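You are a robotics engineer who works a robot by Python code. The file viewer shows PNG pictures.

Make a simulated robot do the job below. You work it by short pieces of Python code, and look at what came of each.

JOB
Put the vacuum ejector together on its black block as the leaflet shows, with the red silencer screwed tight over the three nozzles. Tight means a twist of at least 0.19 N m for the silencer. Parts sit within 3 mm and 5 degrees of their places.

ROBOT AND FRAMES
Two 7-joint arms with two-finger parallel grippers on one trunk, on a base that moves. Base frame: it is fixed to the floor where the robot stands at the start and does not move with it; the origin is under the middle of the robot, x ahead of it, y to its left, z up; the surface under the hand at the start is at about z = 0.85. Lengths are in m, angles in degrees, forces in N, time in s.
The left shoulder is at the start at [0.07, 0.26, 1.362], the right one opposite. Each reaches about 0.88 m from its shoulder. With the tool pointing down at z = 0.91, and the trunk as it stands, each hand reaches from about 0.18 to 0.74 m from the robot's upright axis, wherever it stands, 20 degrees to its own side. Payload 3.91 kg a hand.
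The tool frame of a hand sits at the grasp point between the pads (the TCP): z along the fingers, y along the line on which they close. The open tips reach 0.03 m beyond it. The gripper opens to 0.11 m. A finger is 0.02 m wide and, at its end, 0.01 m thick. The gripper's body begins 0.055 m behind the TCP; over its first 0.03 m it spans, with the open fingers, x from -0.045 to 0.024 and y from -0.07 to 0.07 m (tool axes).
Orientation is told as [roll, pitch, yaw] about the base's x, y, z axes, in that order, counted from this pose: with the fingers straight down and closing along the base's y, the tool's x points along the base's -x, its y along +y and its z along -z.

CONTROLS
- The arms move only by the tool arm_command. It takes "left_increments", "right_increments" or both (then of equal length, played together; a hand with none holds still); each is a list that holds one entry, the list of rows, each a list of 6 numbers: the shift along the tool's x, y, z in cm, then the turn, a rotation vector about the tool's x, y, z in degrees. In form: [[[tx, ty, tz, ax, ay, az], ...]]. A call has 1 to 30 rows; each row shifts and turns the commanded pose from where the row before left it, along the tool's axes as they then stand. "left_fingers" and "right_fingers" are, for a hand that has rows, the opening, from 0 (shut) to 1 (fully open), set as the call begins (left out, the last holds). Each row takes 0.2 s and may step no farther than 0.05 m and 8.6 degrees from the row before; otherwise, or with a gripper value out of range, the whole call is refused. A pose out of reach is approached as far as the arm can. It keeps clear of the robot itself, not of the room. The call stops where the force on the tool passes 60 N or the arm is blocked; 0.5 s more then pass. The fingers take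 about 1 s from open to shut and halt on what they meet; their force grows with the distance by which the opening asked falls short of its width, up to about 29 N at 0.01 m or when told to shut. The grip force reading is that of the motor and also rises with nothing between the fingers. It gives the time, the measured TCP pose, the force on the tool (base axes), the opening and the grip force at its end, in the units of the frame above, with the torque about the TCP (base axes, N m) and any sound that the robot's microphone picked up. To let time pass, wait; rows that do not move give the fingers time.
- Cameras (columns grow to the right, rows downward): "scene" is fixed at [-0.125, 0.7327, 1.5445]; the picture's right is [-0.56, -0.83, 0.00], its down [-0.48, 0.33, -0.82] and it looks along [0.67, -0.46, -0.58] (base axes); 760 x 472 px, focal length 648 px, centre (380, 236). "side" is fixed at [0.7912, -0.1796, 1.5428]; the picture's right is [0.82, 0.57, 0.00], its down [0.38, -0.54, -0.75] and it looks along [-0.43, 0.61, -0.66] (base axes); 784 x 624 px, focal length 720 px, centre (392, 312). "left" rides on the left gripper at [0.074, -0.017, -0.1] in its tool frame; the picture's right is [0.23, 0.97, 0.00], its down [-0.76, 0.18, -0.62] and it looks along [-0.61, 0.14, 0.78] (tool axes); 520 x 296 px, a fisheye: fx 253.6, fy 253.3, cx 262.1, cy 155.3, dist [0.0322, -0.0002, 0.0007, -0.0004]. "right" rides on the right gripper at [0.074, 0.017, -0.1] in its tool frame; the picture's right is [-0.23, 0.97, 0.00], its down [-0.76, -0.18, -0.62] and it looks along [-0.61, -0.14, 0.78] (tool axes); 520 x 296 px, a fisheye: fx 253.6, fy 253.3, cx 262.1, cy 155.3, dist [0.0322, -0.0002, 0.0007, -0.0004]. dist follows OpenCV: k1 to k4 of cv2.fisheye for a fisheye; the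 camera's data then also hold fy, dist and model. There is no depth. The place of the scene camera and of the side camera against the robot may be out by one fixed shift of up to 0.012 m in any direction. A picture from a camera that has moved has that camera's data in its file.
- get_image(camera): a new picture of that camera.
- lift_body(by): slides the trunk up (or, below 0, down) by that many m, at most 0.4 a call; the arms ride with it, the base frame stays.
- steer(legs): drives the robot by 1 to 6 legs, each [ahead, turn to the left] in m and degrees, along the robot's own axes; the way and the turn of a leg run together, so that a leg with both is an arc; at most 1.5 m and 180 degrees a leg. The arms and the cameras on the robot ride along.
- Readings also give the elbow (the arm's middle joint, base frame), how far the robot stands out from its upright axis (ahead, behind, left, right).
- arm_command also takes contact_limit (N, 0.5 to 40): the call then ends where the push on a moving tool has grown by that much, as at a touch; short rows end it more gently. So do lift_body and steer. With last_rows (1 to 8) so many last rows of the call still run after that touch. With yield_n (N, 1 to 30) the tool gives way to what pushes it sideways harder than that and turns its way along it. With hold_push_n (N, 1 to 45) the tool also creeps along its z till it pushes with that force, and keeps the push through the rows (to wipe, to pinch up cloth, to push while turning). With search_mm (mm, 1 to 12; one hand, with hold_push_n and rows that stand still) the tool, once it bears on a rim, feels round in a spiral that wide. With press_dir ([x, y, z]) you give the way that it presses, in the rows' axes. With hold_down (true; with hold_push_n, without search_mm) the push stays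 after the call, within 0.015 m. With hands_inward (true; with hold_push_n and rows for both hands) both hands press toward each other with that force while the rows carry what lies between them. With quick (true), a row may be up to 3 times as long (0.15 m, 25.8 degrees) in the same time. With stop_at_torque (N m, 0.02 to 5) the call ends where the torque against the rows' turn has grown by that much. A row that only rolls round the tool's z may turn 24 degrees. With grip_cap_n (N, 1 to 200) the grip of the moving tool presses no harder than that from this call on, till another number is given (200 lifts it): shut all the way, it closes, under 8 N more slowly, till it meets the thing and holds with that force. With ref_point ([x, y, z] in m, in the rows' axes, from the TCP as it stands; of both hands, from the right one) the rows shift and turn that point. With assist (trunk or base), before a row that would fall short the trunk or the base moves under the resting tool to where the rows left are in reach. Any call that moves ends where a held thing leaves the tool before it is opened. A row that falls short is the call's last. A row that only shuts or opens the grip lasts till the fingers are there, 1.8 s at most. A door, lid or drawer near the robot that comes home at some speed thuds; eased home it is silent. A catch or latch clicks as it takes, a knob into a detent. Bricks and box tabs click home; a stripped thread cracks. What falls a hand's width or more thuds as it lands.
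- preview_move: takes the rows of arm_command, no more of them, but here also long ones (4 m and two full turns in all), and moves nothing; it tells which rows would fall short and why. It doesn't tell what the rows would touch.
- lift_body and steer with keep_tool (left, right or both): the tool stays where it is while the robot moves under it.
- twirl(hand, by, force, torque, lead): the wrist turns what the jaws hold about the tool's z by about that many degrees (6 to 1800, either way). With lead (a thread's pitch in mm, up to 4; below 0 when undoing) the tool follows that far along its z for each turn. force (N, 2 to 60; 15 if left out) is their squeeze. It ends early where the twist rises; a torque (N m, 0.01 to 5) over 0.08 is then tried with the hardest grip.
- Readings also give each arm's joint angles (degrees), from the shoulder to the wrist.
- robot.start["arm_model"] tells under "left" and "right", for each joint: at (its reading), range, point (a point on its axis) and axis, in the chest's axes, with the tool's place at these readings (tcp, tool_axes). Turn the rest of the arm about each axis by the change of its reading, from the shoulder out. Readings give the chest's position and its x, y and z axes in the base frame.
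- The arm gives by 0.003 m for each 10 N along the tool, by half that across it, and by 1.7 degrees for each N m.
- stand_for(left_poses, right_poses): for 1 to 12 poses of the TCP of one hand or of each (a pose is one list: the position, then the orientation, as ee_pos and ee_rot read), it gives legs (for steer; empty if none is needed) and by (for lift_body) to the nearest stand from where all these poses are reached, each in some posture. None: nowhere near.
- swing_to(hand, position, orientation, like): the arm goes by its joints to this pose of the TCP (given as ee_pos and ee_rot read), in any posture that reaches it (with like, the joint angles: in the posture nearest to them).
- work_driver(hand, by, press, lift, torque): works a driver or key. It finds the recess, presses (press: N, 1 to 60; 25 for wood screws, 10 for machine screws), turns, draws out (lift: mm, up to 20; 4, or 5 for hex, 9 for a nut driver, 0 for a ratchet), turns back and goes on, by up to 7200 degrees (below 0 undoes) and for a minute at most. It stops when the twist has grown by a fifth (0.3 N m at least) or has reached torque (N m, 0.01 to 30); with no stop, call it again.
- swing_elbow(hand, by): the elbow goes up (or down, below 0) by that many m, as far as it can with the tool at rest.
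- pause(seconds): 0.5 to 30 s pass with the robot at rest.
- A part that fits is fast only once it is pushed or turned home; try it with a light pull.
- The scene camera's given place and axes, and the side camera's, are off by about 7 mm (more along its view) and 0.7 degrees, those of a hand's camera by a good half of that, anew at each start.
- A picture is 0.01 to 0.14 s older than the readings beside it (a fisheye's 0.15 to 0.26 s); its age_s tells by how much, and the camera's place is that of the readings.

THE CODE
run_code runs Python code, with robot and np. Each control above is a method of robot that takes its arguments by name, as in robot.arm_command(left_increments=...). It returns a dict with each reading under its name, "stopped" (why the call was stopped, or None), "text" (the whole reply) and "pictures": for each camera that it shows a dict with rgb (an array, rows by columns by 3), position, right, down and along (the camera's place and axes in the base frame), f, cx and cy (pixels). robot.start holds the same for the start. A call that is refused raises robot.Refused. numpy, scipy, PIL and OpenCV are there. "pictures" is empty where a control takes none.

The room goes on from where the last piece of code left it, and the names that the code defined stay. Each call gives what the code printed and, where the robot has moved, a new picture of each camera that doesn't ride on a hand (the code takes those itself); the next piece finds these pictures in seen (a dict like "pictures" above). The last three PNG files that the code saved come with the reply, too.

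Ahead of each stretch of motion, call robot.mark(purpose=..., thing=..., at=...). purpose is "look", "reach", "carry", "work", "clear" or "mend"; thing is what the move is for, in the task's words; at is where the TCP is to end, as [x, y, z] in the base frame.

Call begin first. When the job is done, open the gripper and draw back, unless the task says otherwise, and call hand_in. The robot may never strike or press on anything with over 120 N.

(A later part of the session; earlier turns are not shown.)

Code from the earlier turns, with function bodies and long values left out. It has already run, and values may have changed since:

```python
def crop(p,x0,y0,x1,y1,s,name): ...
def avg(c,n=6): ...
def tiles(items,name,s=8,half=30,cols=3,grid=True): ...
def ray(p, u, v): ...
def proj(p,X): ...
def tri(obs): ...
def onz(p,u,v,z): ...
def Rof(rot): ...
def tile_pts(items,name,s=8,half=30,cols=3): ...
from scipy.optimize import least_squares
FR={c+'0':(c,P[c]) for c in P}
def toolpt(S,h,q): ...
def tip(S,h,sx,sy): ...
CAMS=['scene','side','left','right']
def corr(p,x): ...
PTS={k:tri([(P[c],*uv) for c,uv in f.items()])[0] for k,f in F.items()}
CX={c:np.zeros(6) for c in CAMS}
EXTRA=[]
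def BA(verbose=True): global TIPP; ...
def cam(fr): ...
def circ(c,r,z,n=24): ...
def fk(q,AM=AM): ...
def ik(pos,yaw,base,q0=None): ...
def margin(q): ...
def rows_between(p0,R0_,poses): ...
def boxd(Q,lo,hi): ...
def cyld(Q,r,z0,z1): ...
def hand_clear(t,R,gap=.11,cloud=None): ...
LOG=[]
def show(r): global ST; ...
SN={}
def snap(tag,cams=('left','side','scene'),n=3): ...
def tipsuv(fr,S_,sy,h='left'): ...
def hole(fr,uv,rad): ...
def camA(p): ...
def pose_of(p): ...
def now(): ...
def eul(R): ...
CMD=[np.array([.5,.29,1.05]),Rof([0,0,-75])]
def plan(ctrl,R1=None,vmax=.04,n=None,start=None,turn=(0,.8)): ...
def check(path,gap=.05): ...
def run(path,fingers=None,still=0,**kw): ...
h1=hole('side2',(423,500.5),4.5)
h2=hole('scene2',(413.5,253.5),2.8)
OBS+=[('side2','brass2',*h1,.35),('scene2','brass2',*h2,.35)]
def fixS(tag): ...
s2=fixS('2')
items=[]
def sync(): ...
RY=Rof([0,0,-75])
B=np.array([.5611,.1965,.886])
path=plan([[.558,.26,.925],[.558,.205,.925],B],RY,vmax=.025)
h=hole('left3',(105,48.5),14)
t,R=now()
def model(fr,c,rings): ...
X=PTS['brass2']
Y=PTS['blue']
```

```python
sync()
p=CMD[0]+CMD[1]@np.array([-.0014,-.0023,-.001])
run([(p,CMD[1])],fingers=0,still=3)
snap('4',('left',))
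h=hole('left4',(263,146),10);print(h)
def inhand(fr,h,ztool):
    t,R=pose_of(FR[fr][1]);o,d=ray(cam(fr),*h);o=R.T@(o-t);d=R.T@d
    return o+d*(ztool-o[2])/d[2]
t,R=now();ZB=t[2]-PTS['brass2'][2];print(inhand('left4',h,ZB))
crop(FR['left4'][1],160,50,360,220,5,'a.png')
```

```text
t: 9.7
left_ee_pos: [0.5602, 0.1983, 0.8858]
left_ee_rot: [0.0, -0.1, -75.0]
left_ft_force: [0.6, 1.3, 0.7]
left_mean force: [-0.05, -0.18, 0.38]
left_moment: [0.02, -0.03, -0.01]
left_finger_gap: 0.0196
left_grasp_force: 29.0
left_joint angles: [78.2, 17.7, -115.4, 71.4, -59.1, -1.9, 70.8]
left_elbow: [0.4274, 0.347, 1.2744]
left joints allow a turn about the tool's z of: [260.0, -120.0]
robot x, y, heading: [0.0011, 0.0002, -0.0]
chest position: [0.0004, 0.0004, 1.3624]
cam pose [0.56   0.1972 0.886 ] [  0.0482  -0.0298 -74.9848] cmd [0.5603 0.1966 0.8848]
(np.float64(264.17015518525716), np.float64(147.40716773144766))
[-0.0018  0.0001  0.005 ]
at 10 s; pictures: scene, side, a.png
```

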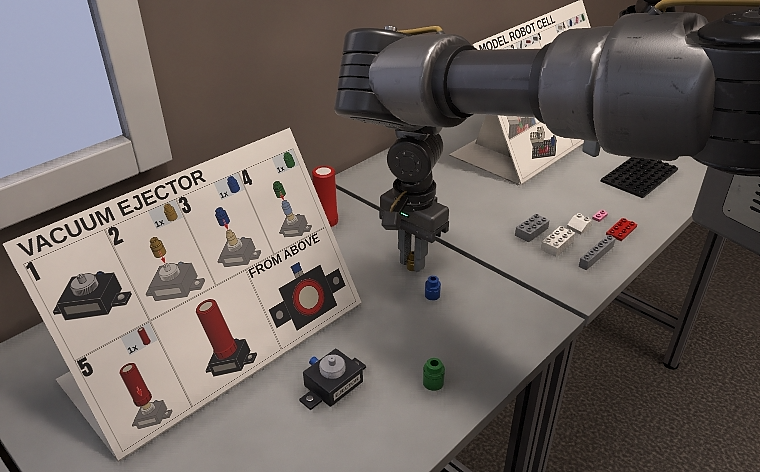

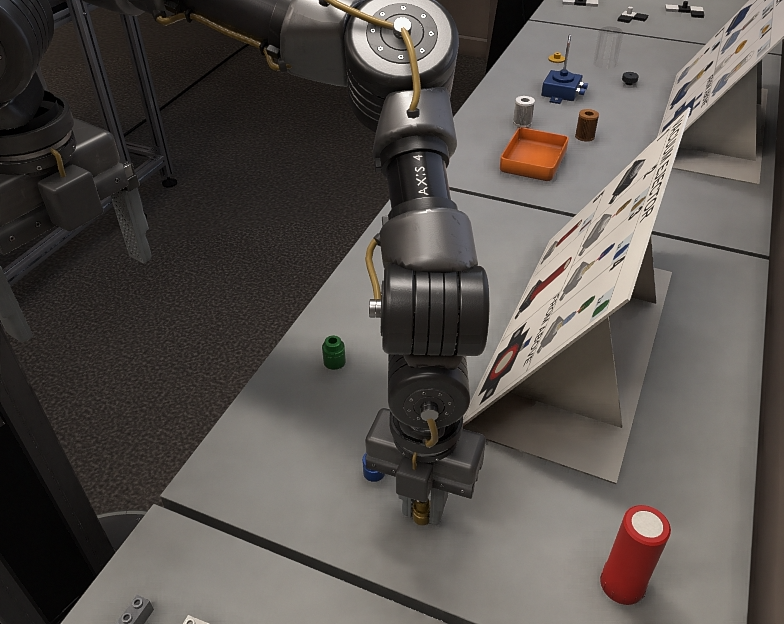

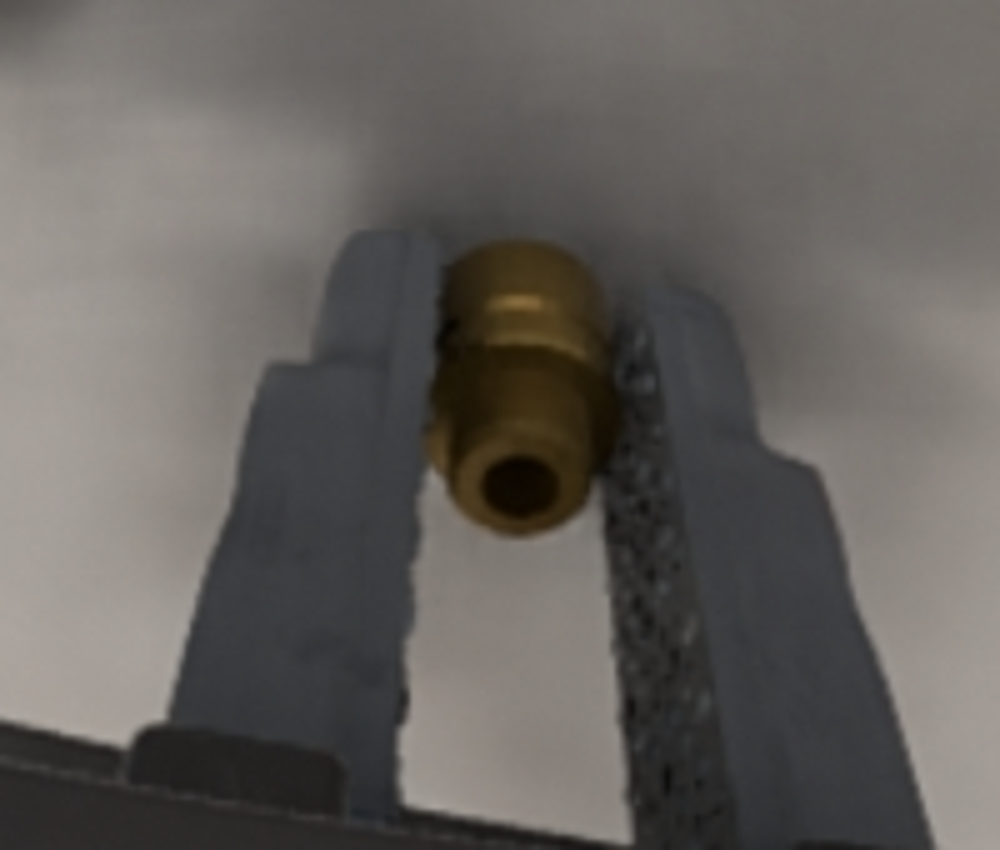

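```python
SP=PTS['spigot'].copy()
off=RY@np.array([-.0013,0,0])
H=np.array([SP[0]-off[0],SP[1]-off[1],.963])
robot.mark(purpose="carry",thing="brass nozzle",at=[float(H[0]),float(H[1]),.928])
path=plan([[.56,.197,.97],[.44,.29,.985],[H[0],H[1]-.02,.985],H],RY,vmax=.038)
check(path,.02)
if min(hand_clear(p,R,.02).min() for p,R in path)>.03:
    run(path)
    snap('5')
    items=[]
    for c in ('left','side','scene'):
        uv=proj(cam(c+'5'),SP);items.append((FR[c+'5'][1],uv[0],uv[1]+(20 if c=='left' else -10),model(c+'5',SP,[(.0001,SP[2]),(.018,SP[2]-.008)])))
    tile_pts(items,'a.png',s=6,half=55,cols=2)
```

```text
15 rows; leaflet clearance 0.057 every row is in reach
t: 13.1
left_ee_pos: [0.4142, 0.4488, 0.9654]
left_ee_rot: [0.4, 0.1, -74.9]
left_ft_force: [-0.2, -0.2, -1.4]
left_moment: [0.02, 0.03, 0.01]
left_finger_gap: 0.0198
left_grasp_force: 28.7
left_joint angles: [88.2, 63.8, -117.2, 108.7, -62.7, -10.0, 57.7]
left_elbow: [0.2612, 0.5877, 1.3435]
left joints allow a turn about the tool's z of: [230.0, -110.0]
robot x, y, heading: [0.0011, 0.0002, -0.0]
chest position: [-0.0001, 0.0004, 1.3613]
cam pose [0.4129 0.4479 0.9643] [  0.3077   0.1189 -75.0992] cmd [0.4134 0.4475 0.963 ]
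at 13 s; pictures: scene, side, a.png
```

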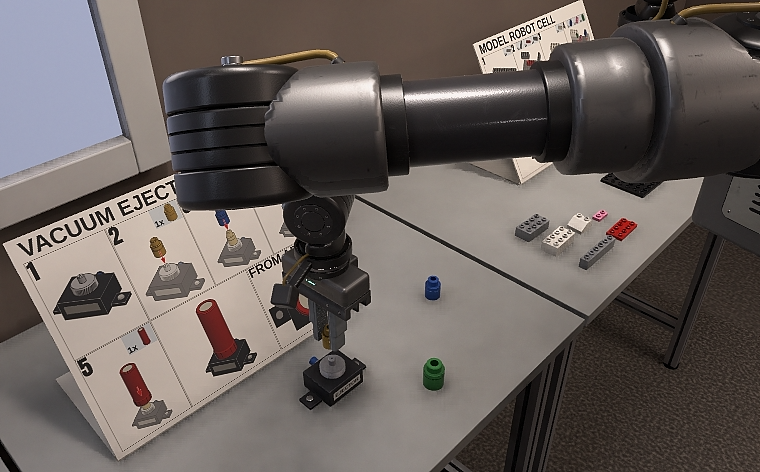

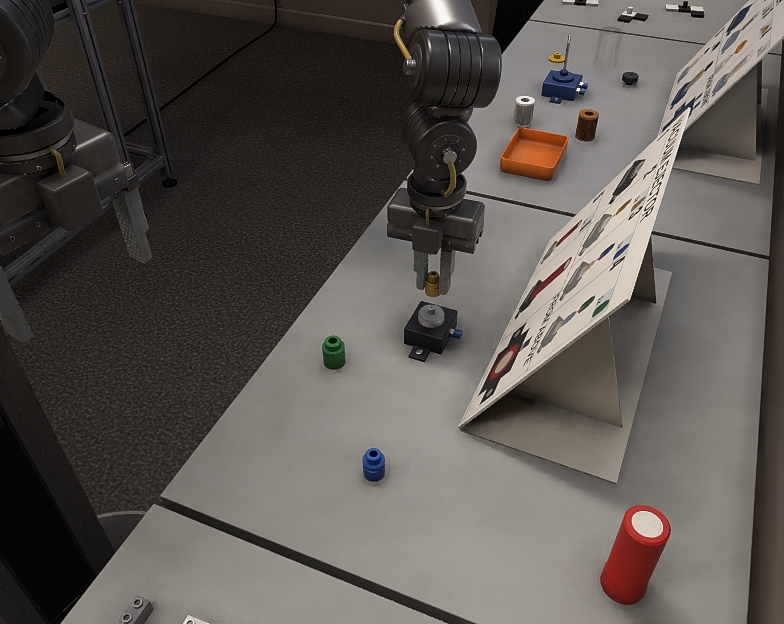

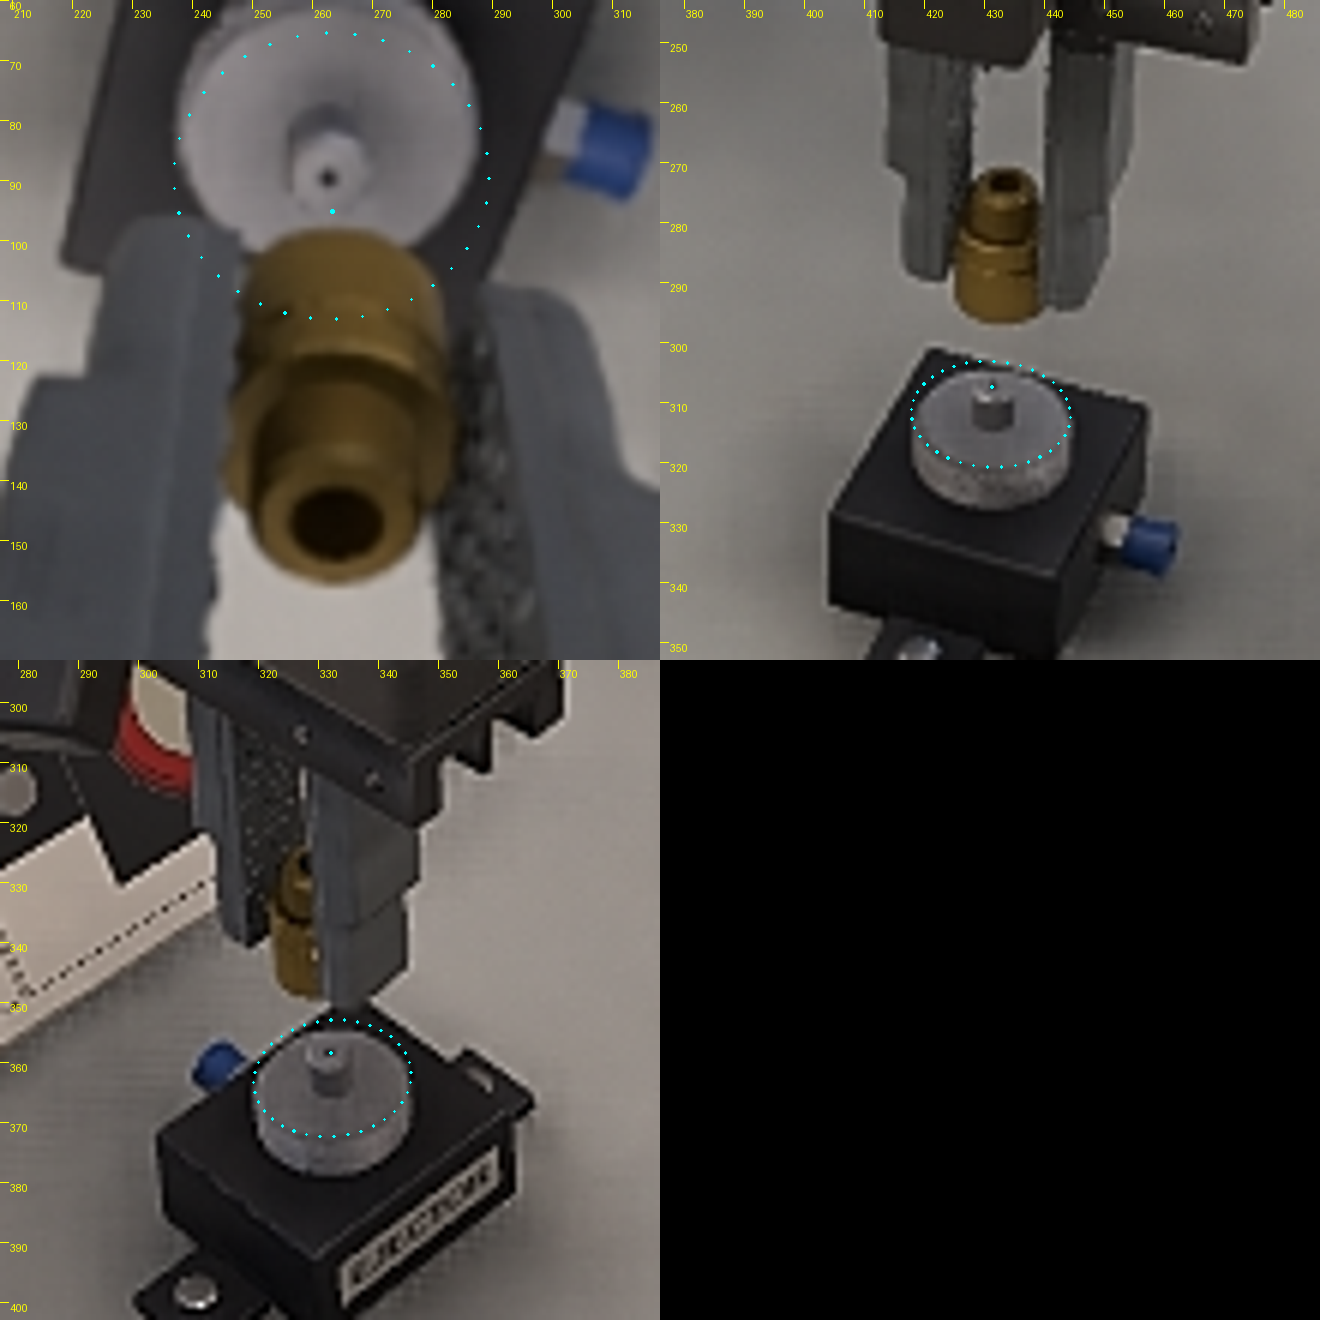

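```python
hs=hole('left5',(262.7,89.6),3.5);hn=hole('left5',(264,147.4),10);hsd=hole('side5',(433.5,273.3),3.3)
print(hs,hn,hsd,hole('side0',(431.4,307.25),1.8),hole('scene0',(331.75,358.4),2.2))
N,e=tri([(cam('left5'),*hn),(cam('side5'),*hsd)]);S_,e2=tri([(cam('left5'),*hs),(cam('side5'),431.4,307.25)])
print(N,e,S_,e2,N-S_)
N2,e=tri([(cam('scene5'),328.4,326.8),(cam('side5'),*hsd)]);S2,e2=tri([(cam('scene5'),331.75,358.4),(cam('side5'),431.4,307.25)])
print(N2,e,S2,e2,N2-S2)
t,R=now();print('in hand',R.T@(N-t))
s5=fixS('5')
items=[]
for c in ('side','scene'):
    uv=proj(cam(c+'5'),N2-[0,0,.015])
    items.append((FR[c+'5'][1],*uv,np.vstack([model(c+'5',N2,[(.0103,N2[2]-.0295),(.0103,N2[2]-.009),(.0065,N2[2]-.0005)])[::2],tipsuv(c+'5',s5,1),tipsuv(c+'5',s5,-1)])))
    print(tipsuv(c+'5',s5,1).ravel(),tipsuv(c+'5',s5,-1).ravel())
tile_pts(items,'a.png',s=16,half=22,cols=2)
```

```text
(np.float64(262.8155813340364), np.float64(89.79607171104665)) (np.float64(264.14124612097925), np.float64(147.10700172874874)) (np.float64(433.5217853776761), np.float64(273.55111081190256)) (np.float64(431.5), np.float64(307.27973493749414)) (np.float64(331.9370557096042), np.float64(358.49999999999994))
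[0.4137 0.447  0.9599] [np.float64(0.6), np.float64(0.6)] [0.4121 0.4488 0.8995] [np.float64(0.2), np.float64(0.2)] [ 0.0016 -0.0018  0.0604]
[0.4149 0.4472 0.9605] [np.float64(0.5), np.float64(0.5)] [0.4138 0.4466 0.9019] [np.float64(0.1), np.float64(0.1)] [0.0011 0.0006 0.0585]
in hand [-0.0011  0.0005  0.0044]
[442.1993 285.0127 438.0443 293.77  ] [426.899  281.72   422.5539 290.3808]
[319.2794 342.0128 329.2002 334.3474] [330.7391 349.5502 340.6345 341.6842]
at 13 s; pictures: a.png
```

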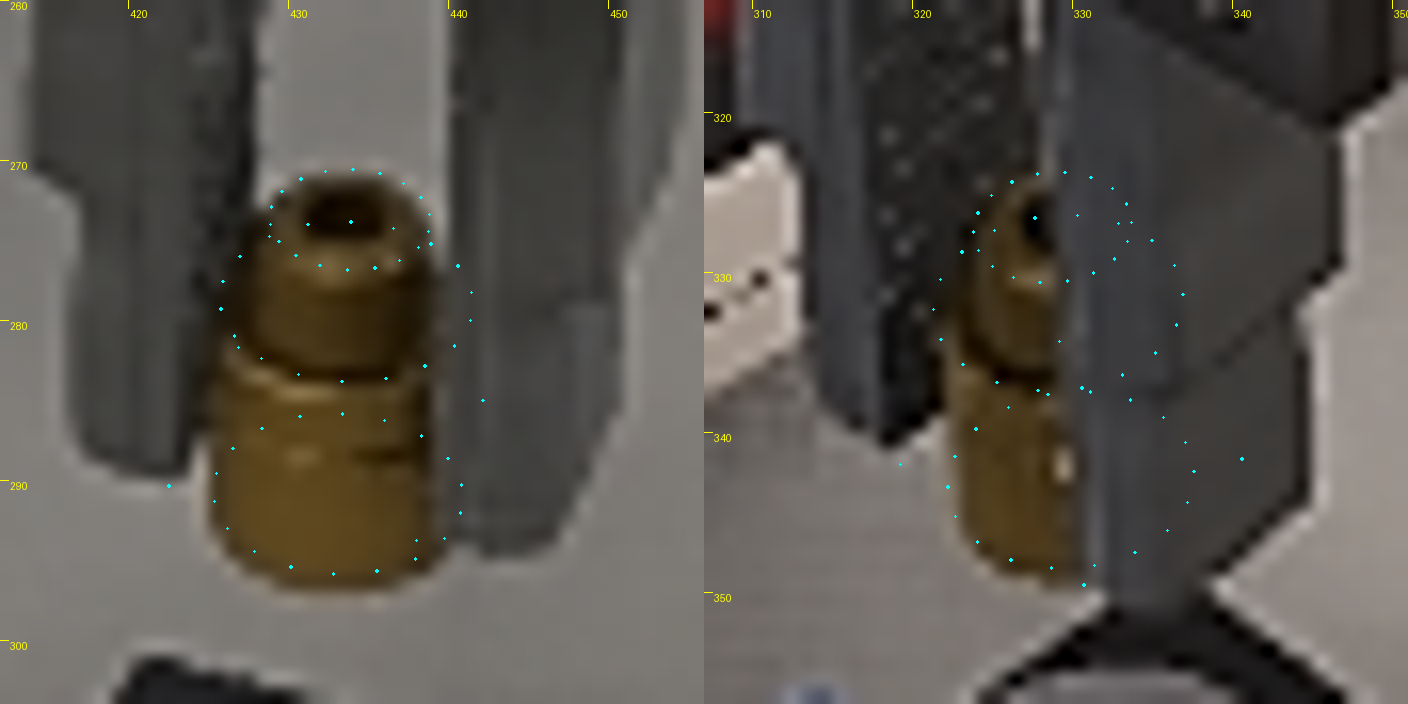

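```python
FX={}
def cam(fr):
    q=corr(FR[fr][1],CX[FR[fr][0]])
    if fr in FX: q=corr(q,FX[fr])
    return q
def BA(verbose=True,only=None):
    global TIPP
    names=sorted({o[1] for o in OBS if isinstance(o[1],str)})
    hf=sorted({o[0] for o in OBS if FR[o[0]][0]=='left'})
    for n in names:
        if n not in PTS:
            PTS[n]=tri([(cam(o[0]),o[2],o[3]) for o in OBS if isinstance(o[1],str) and o[1]==n])[0]
    x0=np.concatenate([CX[c] for c in CAMS]+[[.01,.03,0]]+[PTS[n] for n in names]+[FX.get(f,np.zeros(6)) for f in hf]);k0=27+3*len(names)
    def res(x):
        cx={c:x[6*i:6*i+6] for i,c in enumerate(CAMS)}
        w,L,g=x[24:27]
        pts={n:x[27+3*i:30+3*i] for i,n in enumerate(names)}
        used={o[0] for o in OBS}
        fr0={k:corr(FR[k][1],cx[FR[k][0]]) for k in used};fr=dict(fr0)
        for i,f in enumerate(hf): fr[f]=corr(fr0[f],x[k0+6*i:k0+6*i+6])
        r=[]
        for f,n,u,v,s in OBS:
            if isinstance(n,str): r+=list((proj(fr[f],pts[n])-[u,v])/s)
            else:
                X=n[1]@np.array([n[3]*w,n[4]+np.sign(n[4])*g,L])+n[2] if isinstance(n,tuple) else n
                lf='left'+f.lstrip('abcdefghijklmnopqrstuvwxyz')
                if FR[f][0] in('side','scene') and lf in fr and np.linalg.norm(X-fr[lf]['position'])<.2:
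                    X=fr[lf]['position']+camA(fr[lf])@camA(fr0[lf]).T@(X-fr0[lf]['position'])
                r+=list((proj(fr0[f],X)-[u,v])/s)
        for c in CAMS:
            sp,sr=(np.array([.007,.007,.012]),.5) if c in('scene','side') else (np.array([.003,.003,.006]),.3)
            r+=list(cx[c][:3]/sp)+list(cx[c][3:]/np.radians(sr))
        r+=[(w-.01)/.001,(L-.03)/.001,g/.0005]
        r+=list(x[k0:]/np.tile([.0007]*3+[np.radians(.12)]*3,len(hf)))
        for e in EXTRA: r+=list(np.atleast_1d(e(pts)))
        return np.array(r)
    s=least_squares(res,x0,x_scale=0.001,max_nfev=6)
    x=s.x;C=np.linalg.inv(s.jac.T@s.jac);sd=np.sqrt(np.diag(C))
    for i,c in enumerate(CAMS): CX[c]=x[6*i:6*i+6]
    for i,f in enumerate(hf): FX[f]=x[k0+6*i:k0+6*i+6]
    TIPP=x[24:27]
    for i,n in enumerate(names): PTS[n]=x[27+3*i:30+3*i]
    if verbose:
        print('cost',s.cost,len(s.fun),len(x),'tip',TIPP)
        for c in CAMS: print(c,CX[c][:3]*1000,np.degrees(CX[c][3:]))
        for f in hf: print(f,(camA(FR[f][1])@FX[f][:3]*1000).round(1),np.degrees(FX[f][3:]).round(2))
        for i,n in enumerate(names):
            if not n.startswith('lf'): print(n,PTS[n],(sd[27+3*i:30+3*i]*1000).round(1))
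        for i,o in enumerate(OBS):
            if np.abs(s.fun[2*i:2*i+2]).max()>2: print('  big',o[0],o[1] if isinstance(o[1],str) else 'tip',s.fun[2*i:2*i+2]*o[4])
OBS+=[('left5','spigot',*hs,.35),('left5','held5',*hn,.35),('side5','held5',*hsd,.3),('scene5','held5',329.0,327.1,.6)]
for fr,sx,sy,u,v in [('side5',-1,-1,423.7,290),('side5',-1,1,439.2,293.7),('scene5',1,1,318.8,341.2),('scene5',1,-1,330.6,349.3)]:
    OBS.append((fr,tip(s5,'left',sx,sy),u,v,.7))
EXTRA.append(lambda p:(p['brass'][2]-p['brass2'][2])/.0002)
BA()
print(PTS['held5']-PTS['spigot'])
```

```text
cost 38.95358975290258 200 90 tip [0.0095 0.0297 0.0008]
scene [  1.3487   1.0082 -20.7145] [-0.4145 -0.1338  0.3628]
side [-5.2602 -2.7561 -2.1084] [-0.3214  0.0265  0.5034]
left [-0.8487 -1.4239 11.7133] [-0.1666 -0.0793  0.0886]
right [-2.7735  0.6073 -2.3585] [-0.2586  0.3063  0.516 ]
left0 [-0.6  0.3 -0.4] [0.06 0.12 0.05]
left1 [-0.2  0.1 -0.3] [ 0.04 -0.1  -0.05]
left2 [ 0.1  0.5 -0.5] [0.04 0.02 0.04]
left3 [ 0.  -0.2  0.7] [-0.02 -0.   -0.03]
left5 [ 0.6 -0.6  0.2] [-0.14 -0.01 -0.03]
blue [0.4831 0.2141 0.8851] [0.5 0.5 1. ]
brass [0.5618 0.2724 0.8808] [0.5 0.5 1. ]
brass2 [0.5605 0.196  0.8807] [0.5 0.5 1. ]
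green [0.3345 0.3296 0.8894] [0.6 0.6 1.1]
held5 [0.414  0.4461 0.96  ] [0.5 0.5 1. ]
sil [0.7708 0.2462 0.9595] [0.8 0.9 1.3]
spigot [0.4129 0.4474 0.8997] [0.5 0.5 1.1]
  big scene0 spigot [-0.1359  0.7972]
[ 0.0012 -0.0013  0.0603]
at 13 s; pictures: none, as the robot has not moved
```

```python
sync();p0=CMD[0].copy()
q=p0+[-.0012,.0013,0]
path=[(np.array([*(p0[:2]+(q[:2]-p0[:2])*min(1,(i+1)/3)),p0[2]-d]),RY) for i,d in enumerate([.004,.009,.014,.019,.024,.028,.031,.034,.036,.038,.040,.0415,.043])]
run(path,contact_limit=5)
snap('6')
def three(tag,X,name='a.png',half=45,s=7):
    items=[]
    for c in ('left','side','scene'):
        uv=proj(cam(c+tag),X);items.append((FR[c+tag][1],uv[0],uv[1],[]))
    tile_pts(items,name,s=s,half=half,cols=2)
three('6',SP+[0,0,.01]);print(hole('left6',hn,10))
```

```text
t: 15.9
left_ee_pos: [0.4132, 0.4495, 0.9279]
left_ee_rot: [0.0, -0.3, -74.9]
left_ft_force: [2.1, -2.5, -0.2]
left_moment: [-0.07, -0.06, 0.01]
left_finger_gap: 0.0198
left_grasp_force: 28.5
left_joint angles: [82.7, 62.4, -117.3, 104.6, -57.5, -11.2, 54.7]
left_elbow: [0.2665, 0.5823, 1.3214]
right_ee_pos: [0.3124, 0.0482, 1.1866]
right_ee_rot: [0.0, 0.1, 0.0]
right_ft_force: [-0.8, -0.3, 0.8]
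right_moment: [0.0, -0.03, 0.02]
right_finger_gap: 0.1099
right_grasp_force: 0.1
right_joint angles: [117.3, -10.0, -95.5, 120.3, -67.1, 17.9, -137.4]
right_elbow: [0.4, -0.1659, 1.5279]
left joints allow a turn about the tool's z of: [230.0, -120.0]
trunk travel left (down, up): [-0.872, 0.068]
robot x, y, heading: [0.0011, 0.0002, -0.0]
stands out: [0.482, 0.284, 0.661, 0.326]
chest position: [0.0001, 0.0001, 1.3613]
chest axes: [[1.0, 0.0001, -0.0004], [-0.0001, 1.0, 0.0], [0.0004, 0.0, 1.0]]
stopped in row 12 (left hand): the force on the tool changed by as much as was asked; the commanded pose now lies on the row's line, as far along as the tool got
cam pose [0.413  0.4477 0.9291] [  0.0882  -0.233  -75.0332] cmd [0.4117 0.4492 0.9213]
(np.float64(264.22417433883976), np.float64(147.14260834907375))
at 16 s; pictures: scene, side, a.png
```

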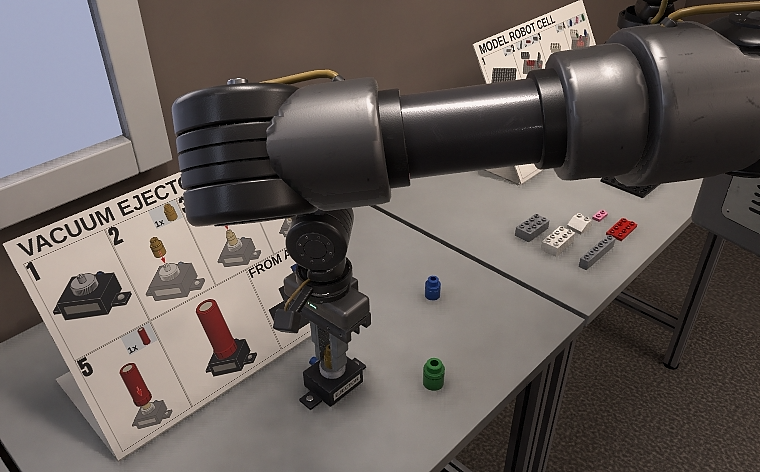

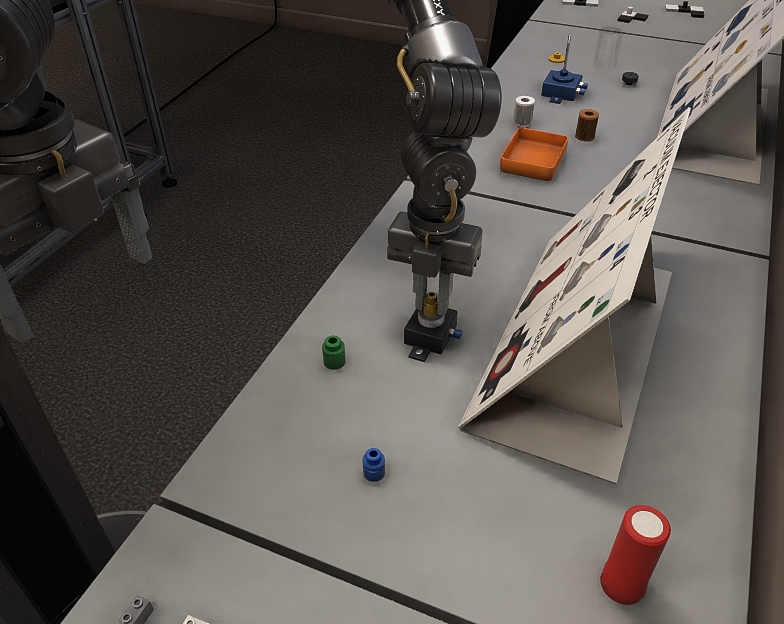

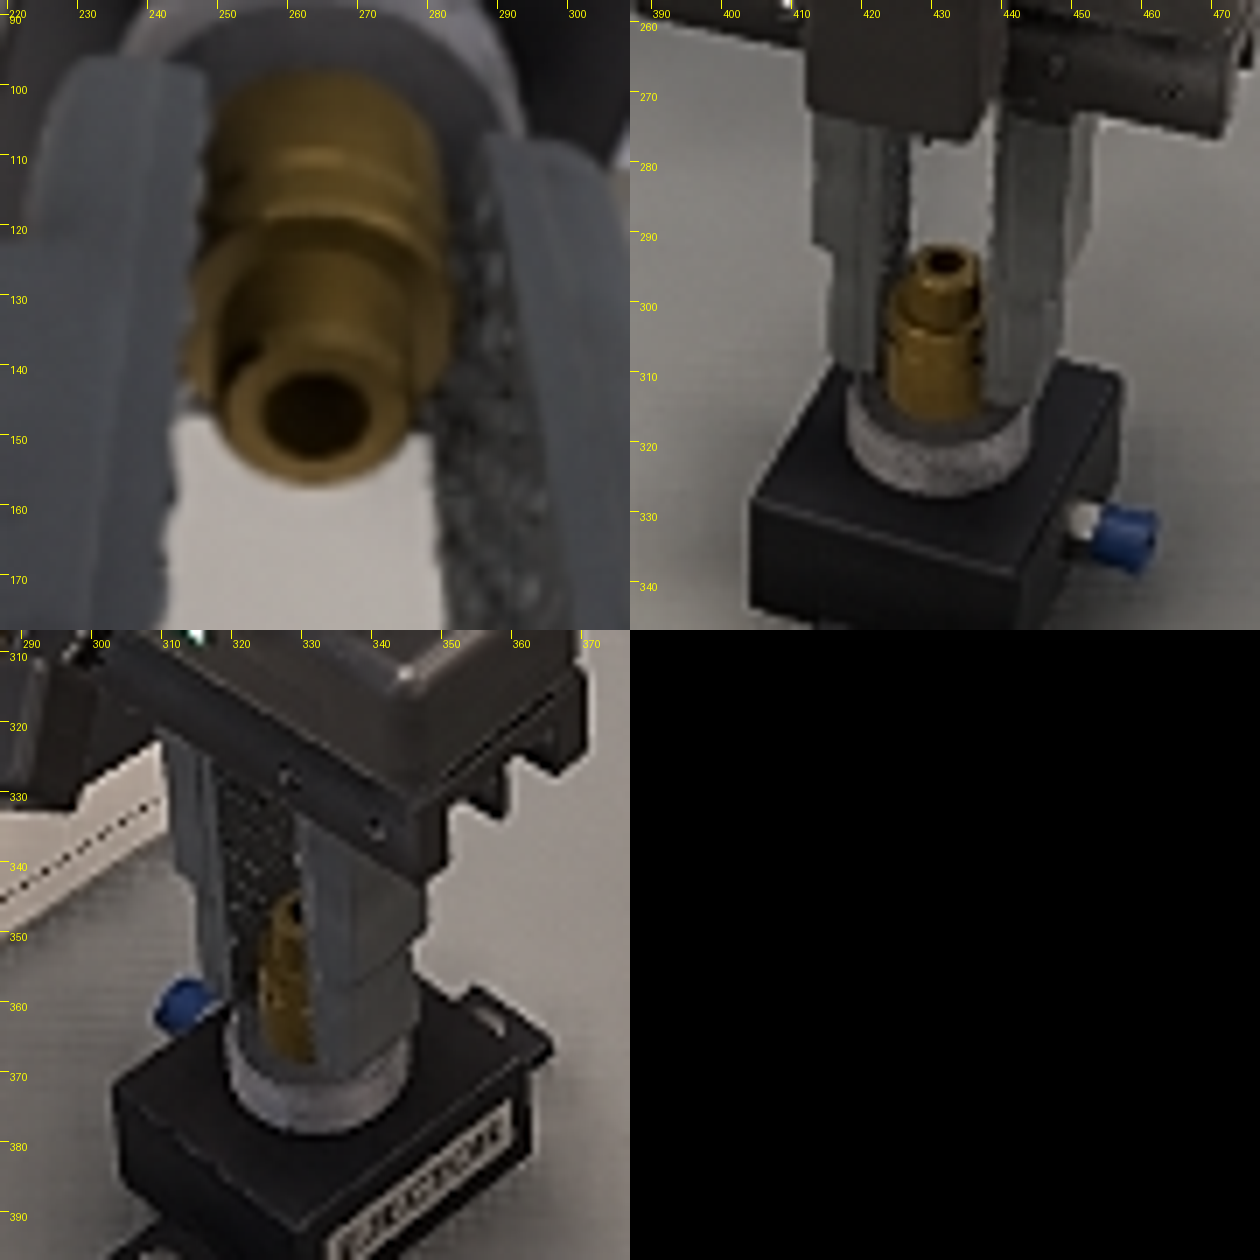

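```python
def toolrow(dw,R=RY): return [float(x) for x in R.T@np.array(dw)*100]+[0.,0.,0.]
Z=[0.]*6
def raw(rows,**kw):
    r=show(robot.arm_command(left_increments=[rows],**kw));t,R=now();print('cam pose',t,eul(R));return r
robot.mark(purpose="work",thing="brass nozzle",at=[.413,.448,.925])
raw([toolrow([.0004,-.0005,0])]+[Z]*5,hold_push_n=15)
snap('7')
three('7',SP+[0,0,.01]);print(hole('left7',hn,10))
def axisz(fr,uv,xy):
    o,d=ray(cam(fr),*uv);s=(np.array(xy[:2])-o[:2])@d[:2]/(d[:2]@d[:2]);return o+s*d
for tg in '67':
    h=hole('side'+tg,(431.7,295),3.3);print(h,axisz('side'+tg,h,PTS['spigot']))
print(axisz('side0',(431.4,307.25),PTS['spigot']),axisz('side0',(431.3,312.9),PTS['spigot']))
```

```text
t: 17.3
left_ee_pos: [0.4132, 0.4494, 0.9279]
left_ee_rot: [0.1, -0.2, -74.9]
left_ft_force: [0.2, -0.7, 15.0]
left_mean force: [-0.04, -1.17, 13.89]
left_moment: [0.0, 0.09, -0.02]
left_finger_gap: 0.0198
left_grasp_force: 29.5
left_joint angles: [82.5, 62.2, -117.2, 104.1, -57.5, -11.1, 54.4]
left_elbow: [0.2668, 0.5815, 1.3233]
left joints allow a turn about the tool's z of: [230.0, -120.0]
robot x, y, heading: [0.0011, 0.0002, -0.0]
chest position: [-0.0012, -0.0014, 1.3624]
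cam pose [0.413  0.4476 0.929 ] [  0.1623  -0.1213 -75.046 ]
(np.float64(264.2019157875801), np.float64(147.1360389068061))
(np.float64(432.0579378049358), np.float64(294.5039345601819)) [0.4127 0.4473 0.9228]
(np.float64(432.058316237368), np.float64(294.49999999999994)) [0.4127 0.4473 0.9228]
[0.4125 0.4472 0.9001] [0.4126 0.4473 0.8898]
at 17 s; pictures: scene, side, a.png
```

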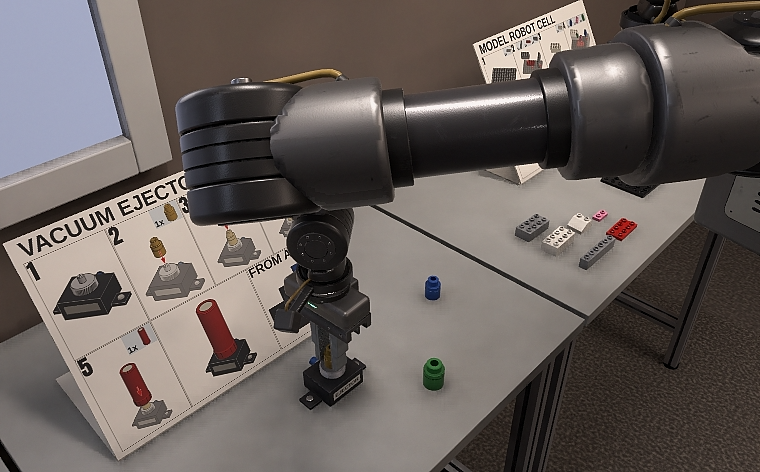

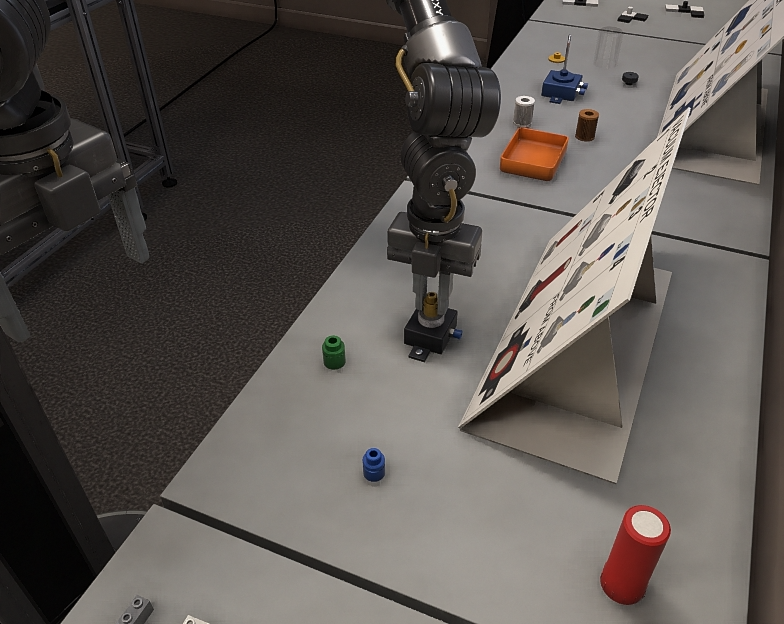

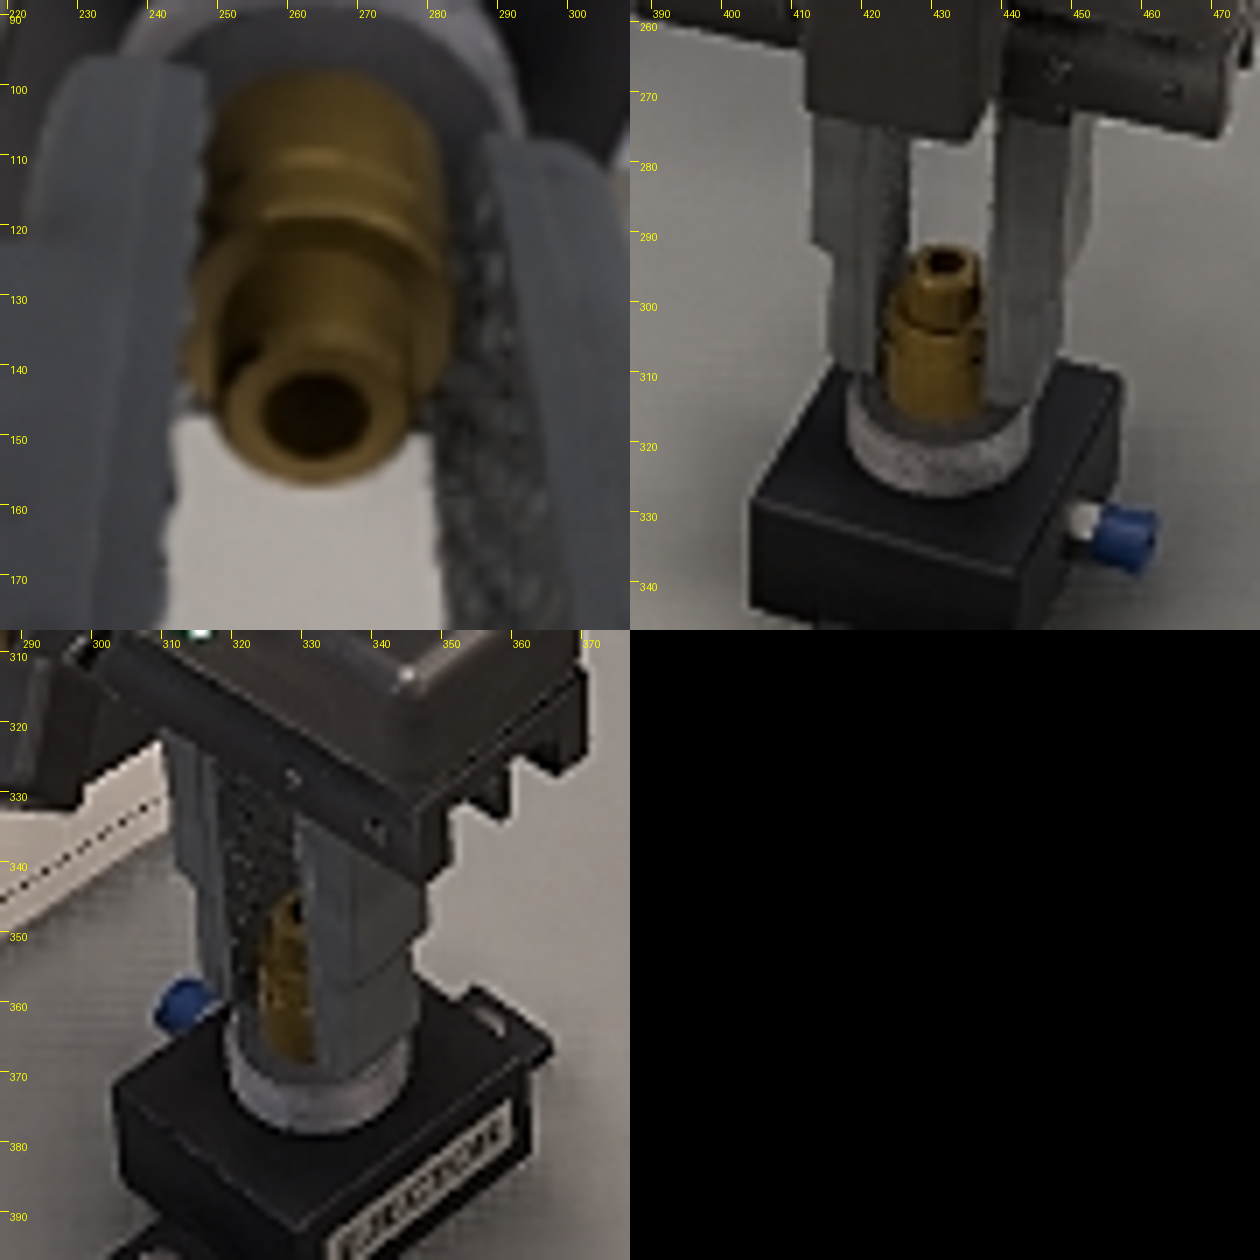

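```python
def gam(fr,g=.6): return np.clip((np.clip(FR[fr][1]['rgb'],0,255)/255)**g*255,0,255)
X=np.array([.4126,.4473])
rings=[(.0175,.8905),(.010,.8905),(.0045,.8905)]
tile_pts([(gam('side0'),431,310,model('side0',X,rings)[::2]),(gam('side7'),431,310,model('side7',X,rings)[::2]),(gam('scene0'),332,362,model('scene0',X,rings)[::2]),(gam('scene7'),332,362,model('scene7',X,rings)[::2])],'a.png',s=16,half=21,cols=2)
# hand camera: put the axis through the held nozzle
t,R=pose_of(FR['left7'][1]);top=t+R@inhand('left7',hn,.0048);print(top)
tile_pts([(gam('left7'),264,115,model('left7',top,[(.0175,top[2]-.0315),(.010,top[2]-.0315)]))],'b.png',s=10,half=50,cols=1)
```

```text
[0.4133 0.4464 0.9242]
at 17 s; pictures: a.png, b.png
```

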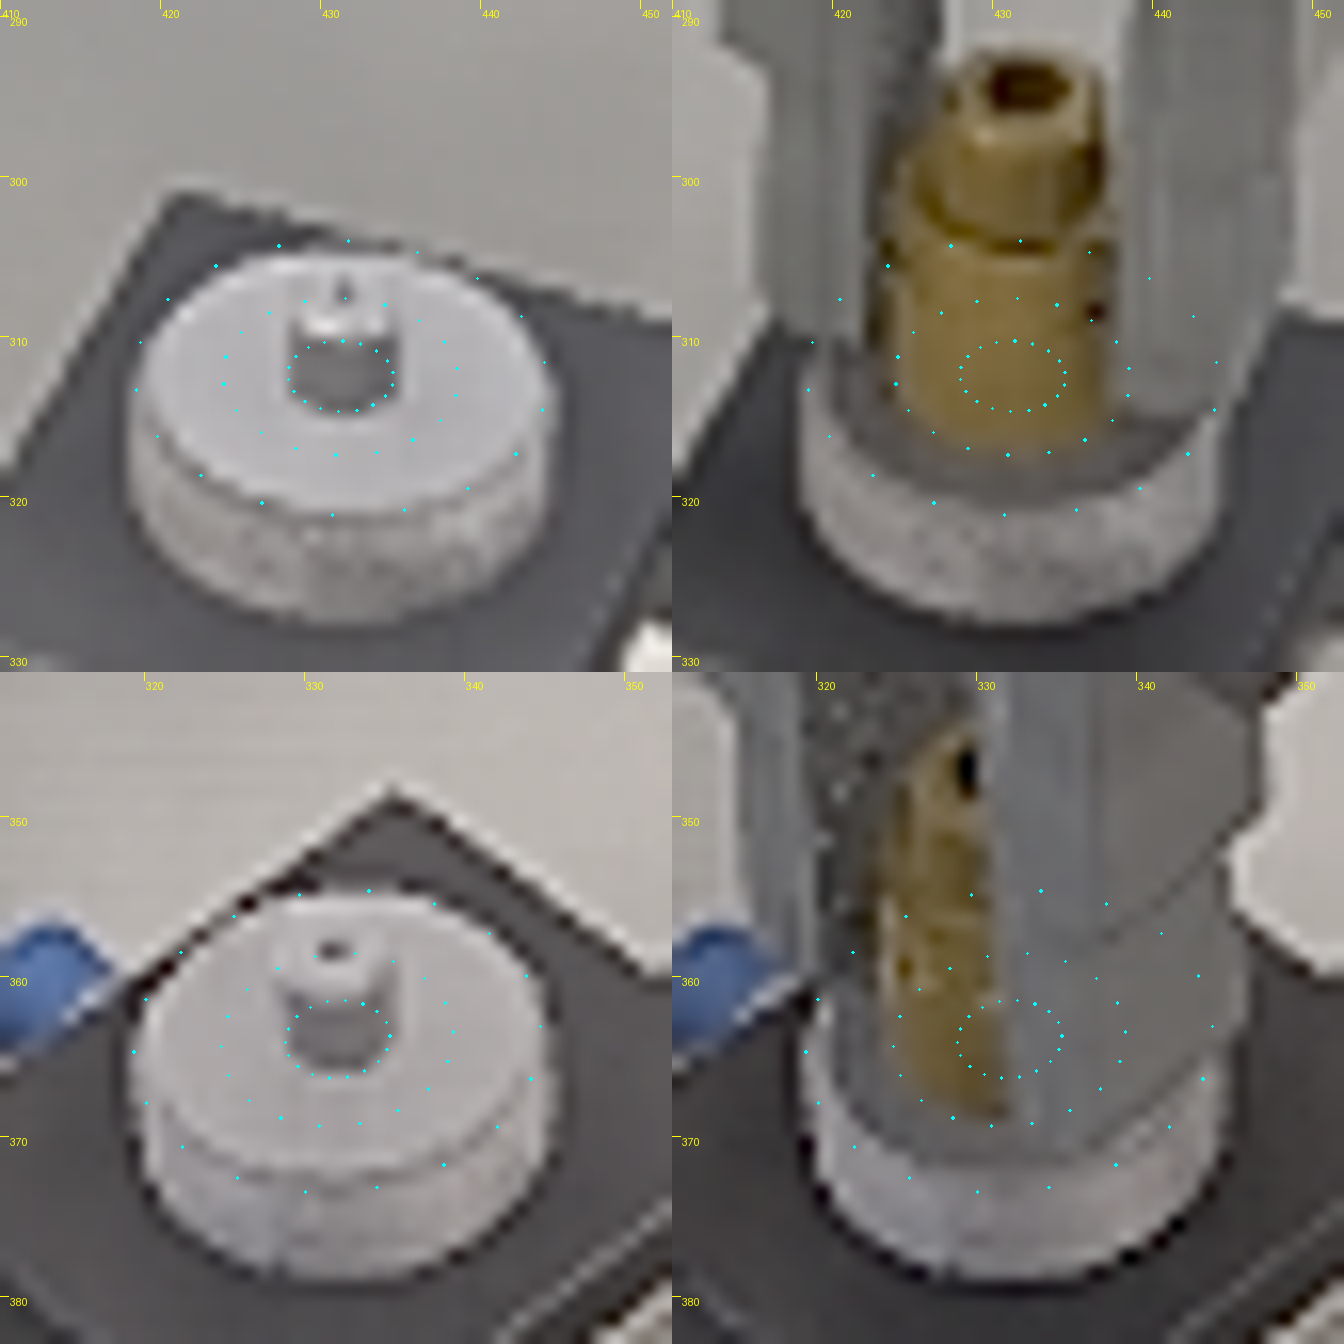

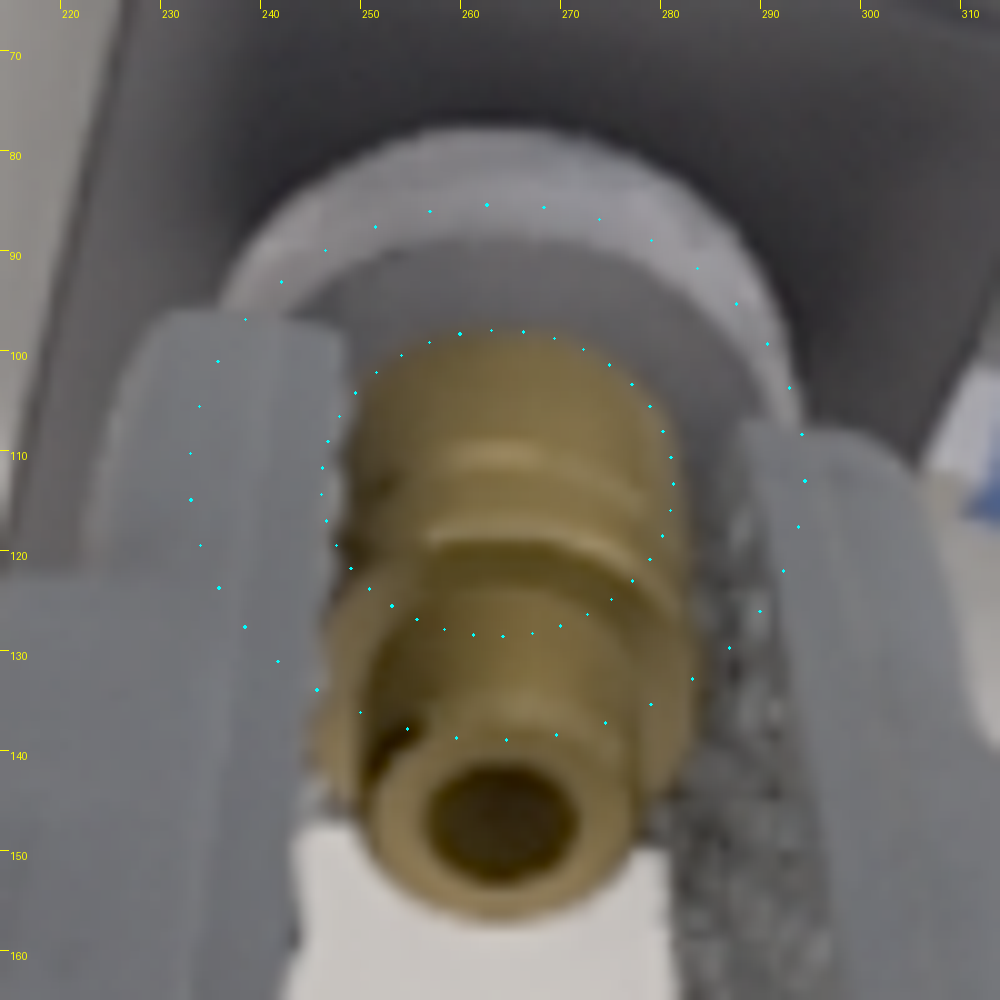

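```python
r=raw([toolrow([0,0,.001])]*2+[Z]*2)
fz=r['left_mean force'][2]
if fz>1:
    d=(fz+3.5)*.0003
    r=raw([toolrow([0,0,d/2])]*2+[Z]*3)
snap('8',('side',));h=hole('side8',(431.7,294.5),3.3);print(h,axisz('side8',h,PTS['spigot']))
```

```text
t: 18.2
left_ee_pos: [0.4132, 0.4494, 0.9279]
left_ee_rot: [0.0, -0.2, -74.9]
left_ft_force: [-0.5, 0.8, 8.4]
left_mean force: [0.18, 0.61, 8.55]
left_moment: [0.03, 0.0, 0.0]
left_finger_gap: 0.0198
left_grasp_force: 28.9
left_joint angles: [82.5, 62.2, -117.0, 104.4, -57.7, -11.2, 54.7]
left_elbow: [0.2668, 0.5815, 1.3233]
left joints allow a turn about the tool's z of: [230.0, -120.0]
robot x, y, heading: [0.0011, 0.0002, -0.0]
chest position: [-0.0007, 0.0005, 1.3615]
cam pose [0.4133 0.4486 0.9291] [  0.0666  -0.2215 -75.0469]
t: 19.3
left_ee_pos: [0.4131, 0.4495, 0.9279]
left_ee_rot: [0.2, -0.4, -75.0]
left_ft_force: [2.9, -2.1, 0.5]
left_mean force: [3.02, -2.39, 0.39]
left_moment: [-0.07, -0.06, -0.01]
left_finger_gap: 0.0198
left_grasp_force: 29.4
left_joint angles: [82.5, 62.6, -116.9, 104.6, -57.6, -11.3, 54.6]
left_elbow: [0.2663, 0.5801, 1.3214]
left joints allow a turn about the tool's z of: [230.0, -120.0]
robot x, y, heading: [0.0011, 0.0002, -0.0]
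chest position: [0.0005, 0.0007, 1.3618]
cam pose [0.4123 0.4491 0.9273] [  0.1291  -0.3538 -75.048 ]
(np.float64(432.0271975757294), np.float64(294.5049750954963)) [0.4126 0.4473 0.9228]
at 19 s; pictures: scene, side
```

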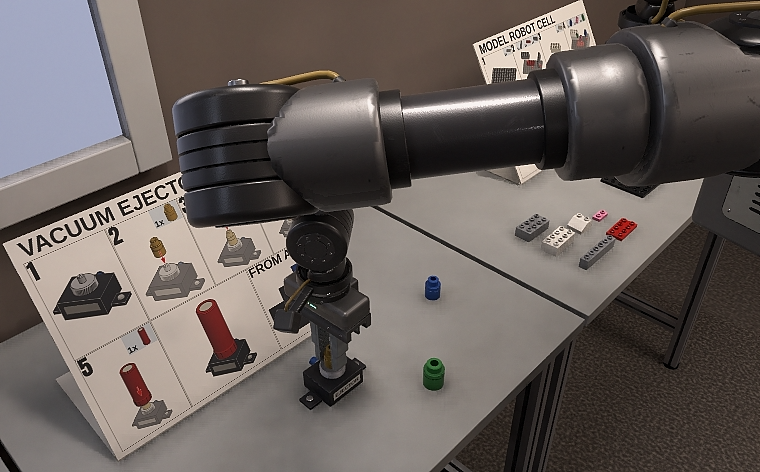

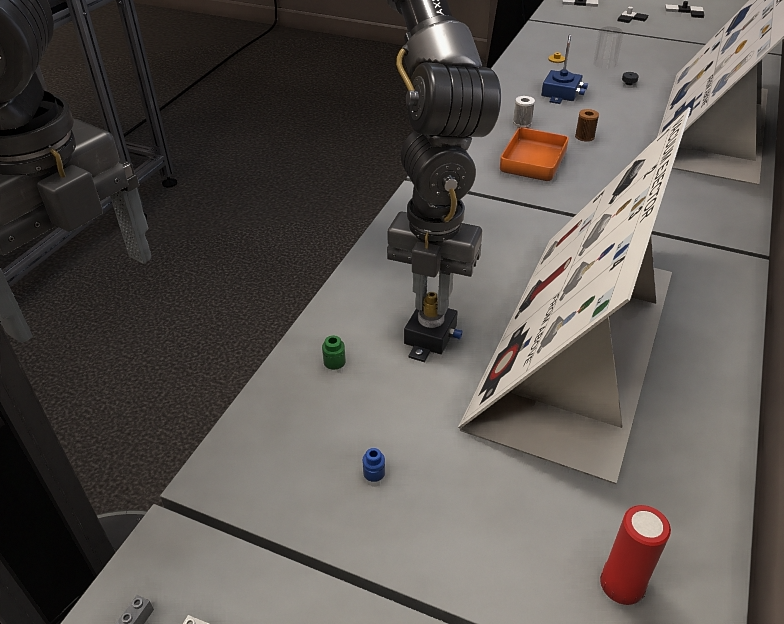

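```python
r=raw([toolrow([.0005,-.0004,.0008])]*2+[Z]*2)
snap('8',('side',));h=hole('side8',(431.7,294.5),3.3);print(h,axisz('side8',h,PTS['spigot']))
```

```text
t: 20.2
left_ee_pos: [0.4132, 0.4494, 0.9284]
left_ee_rot: [-0.1, -0.2, -75.1]
left_ft_force: [0.8, -1.6, -0.5]
left_mean force: [0.72, -1.26, -1.4]
left_moment: [-0.03, -0.01, 0.01]
left_finger_gap: 0.0198
left_grasp_force: 28.8
left_joint angles: [82.6, 62.3, -116.9, 104.5, -57.9, -11.2, 54.8]
left_elbow: [0.2666, 0.5852, 1.3212]
left joints allow a turn about the tool's z of: [230.0, -120.0]
robot x, y, heading: [0.0011, 0.0002, -0.0]
chest position: [0.0001, 0.0011, 1.3618]
cam pose [0.4128 0.4471 0.9293] [ -0.0976  -0.2234 -75.0216]
(np.float64(432.12103497090123), np.float64(294.4894091123578)) [0.4127 0.4473 0.9228]
at 20 s; pictures: scene, side
```

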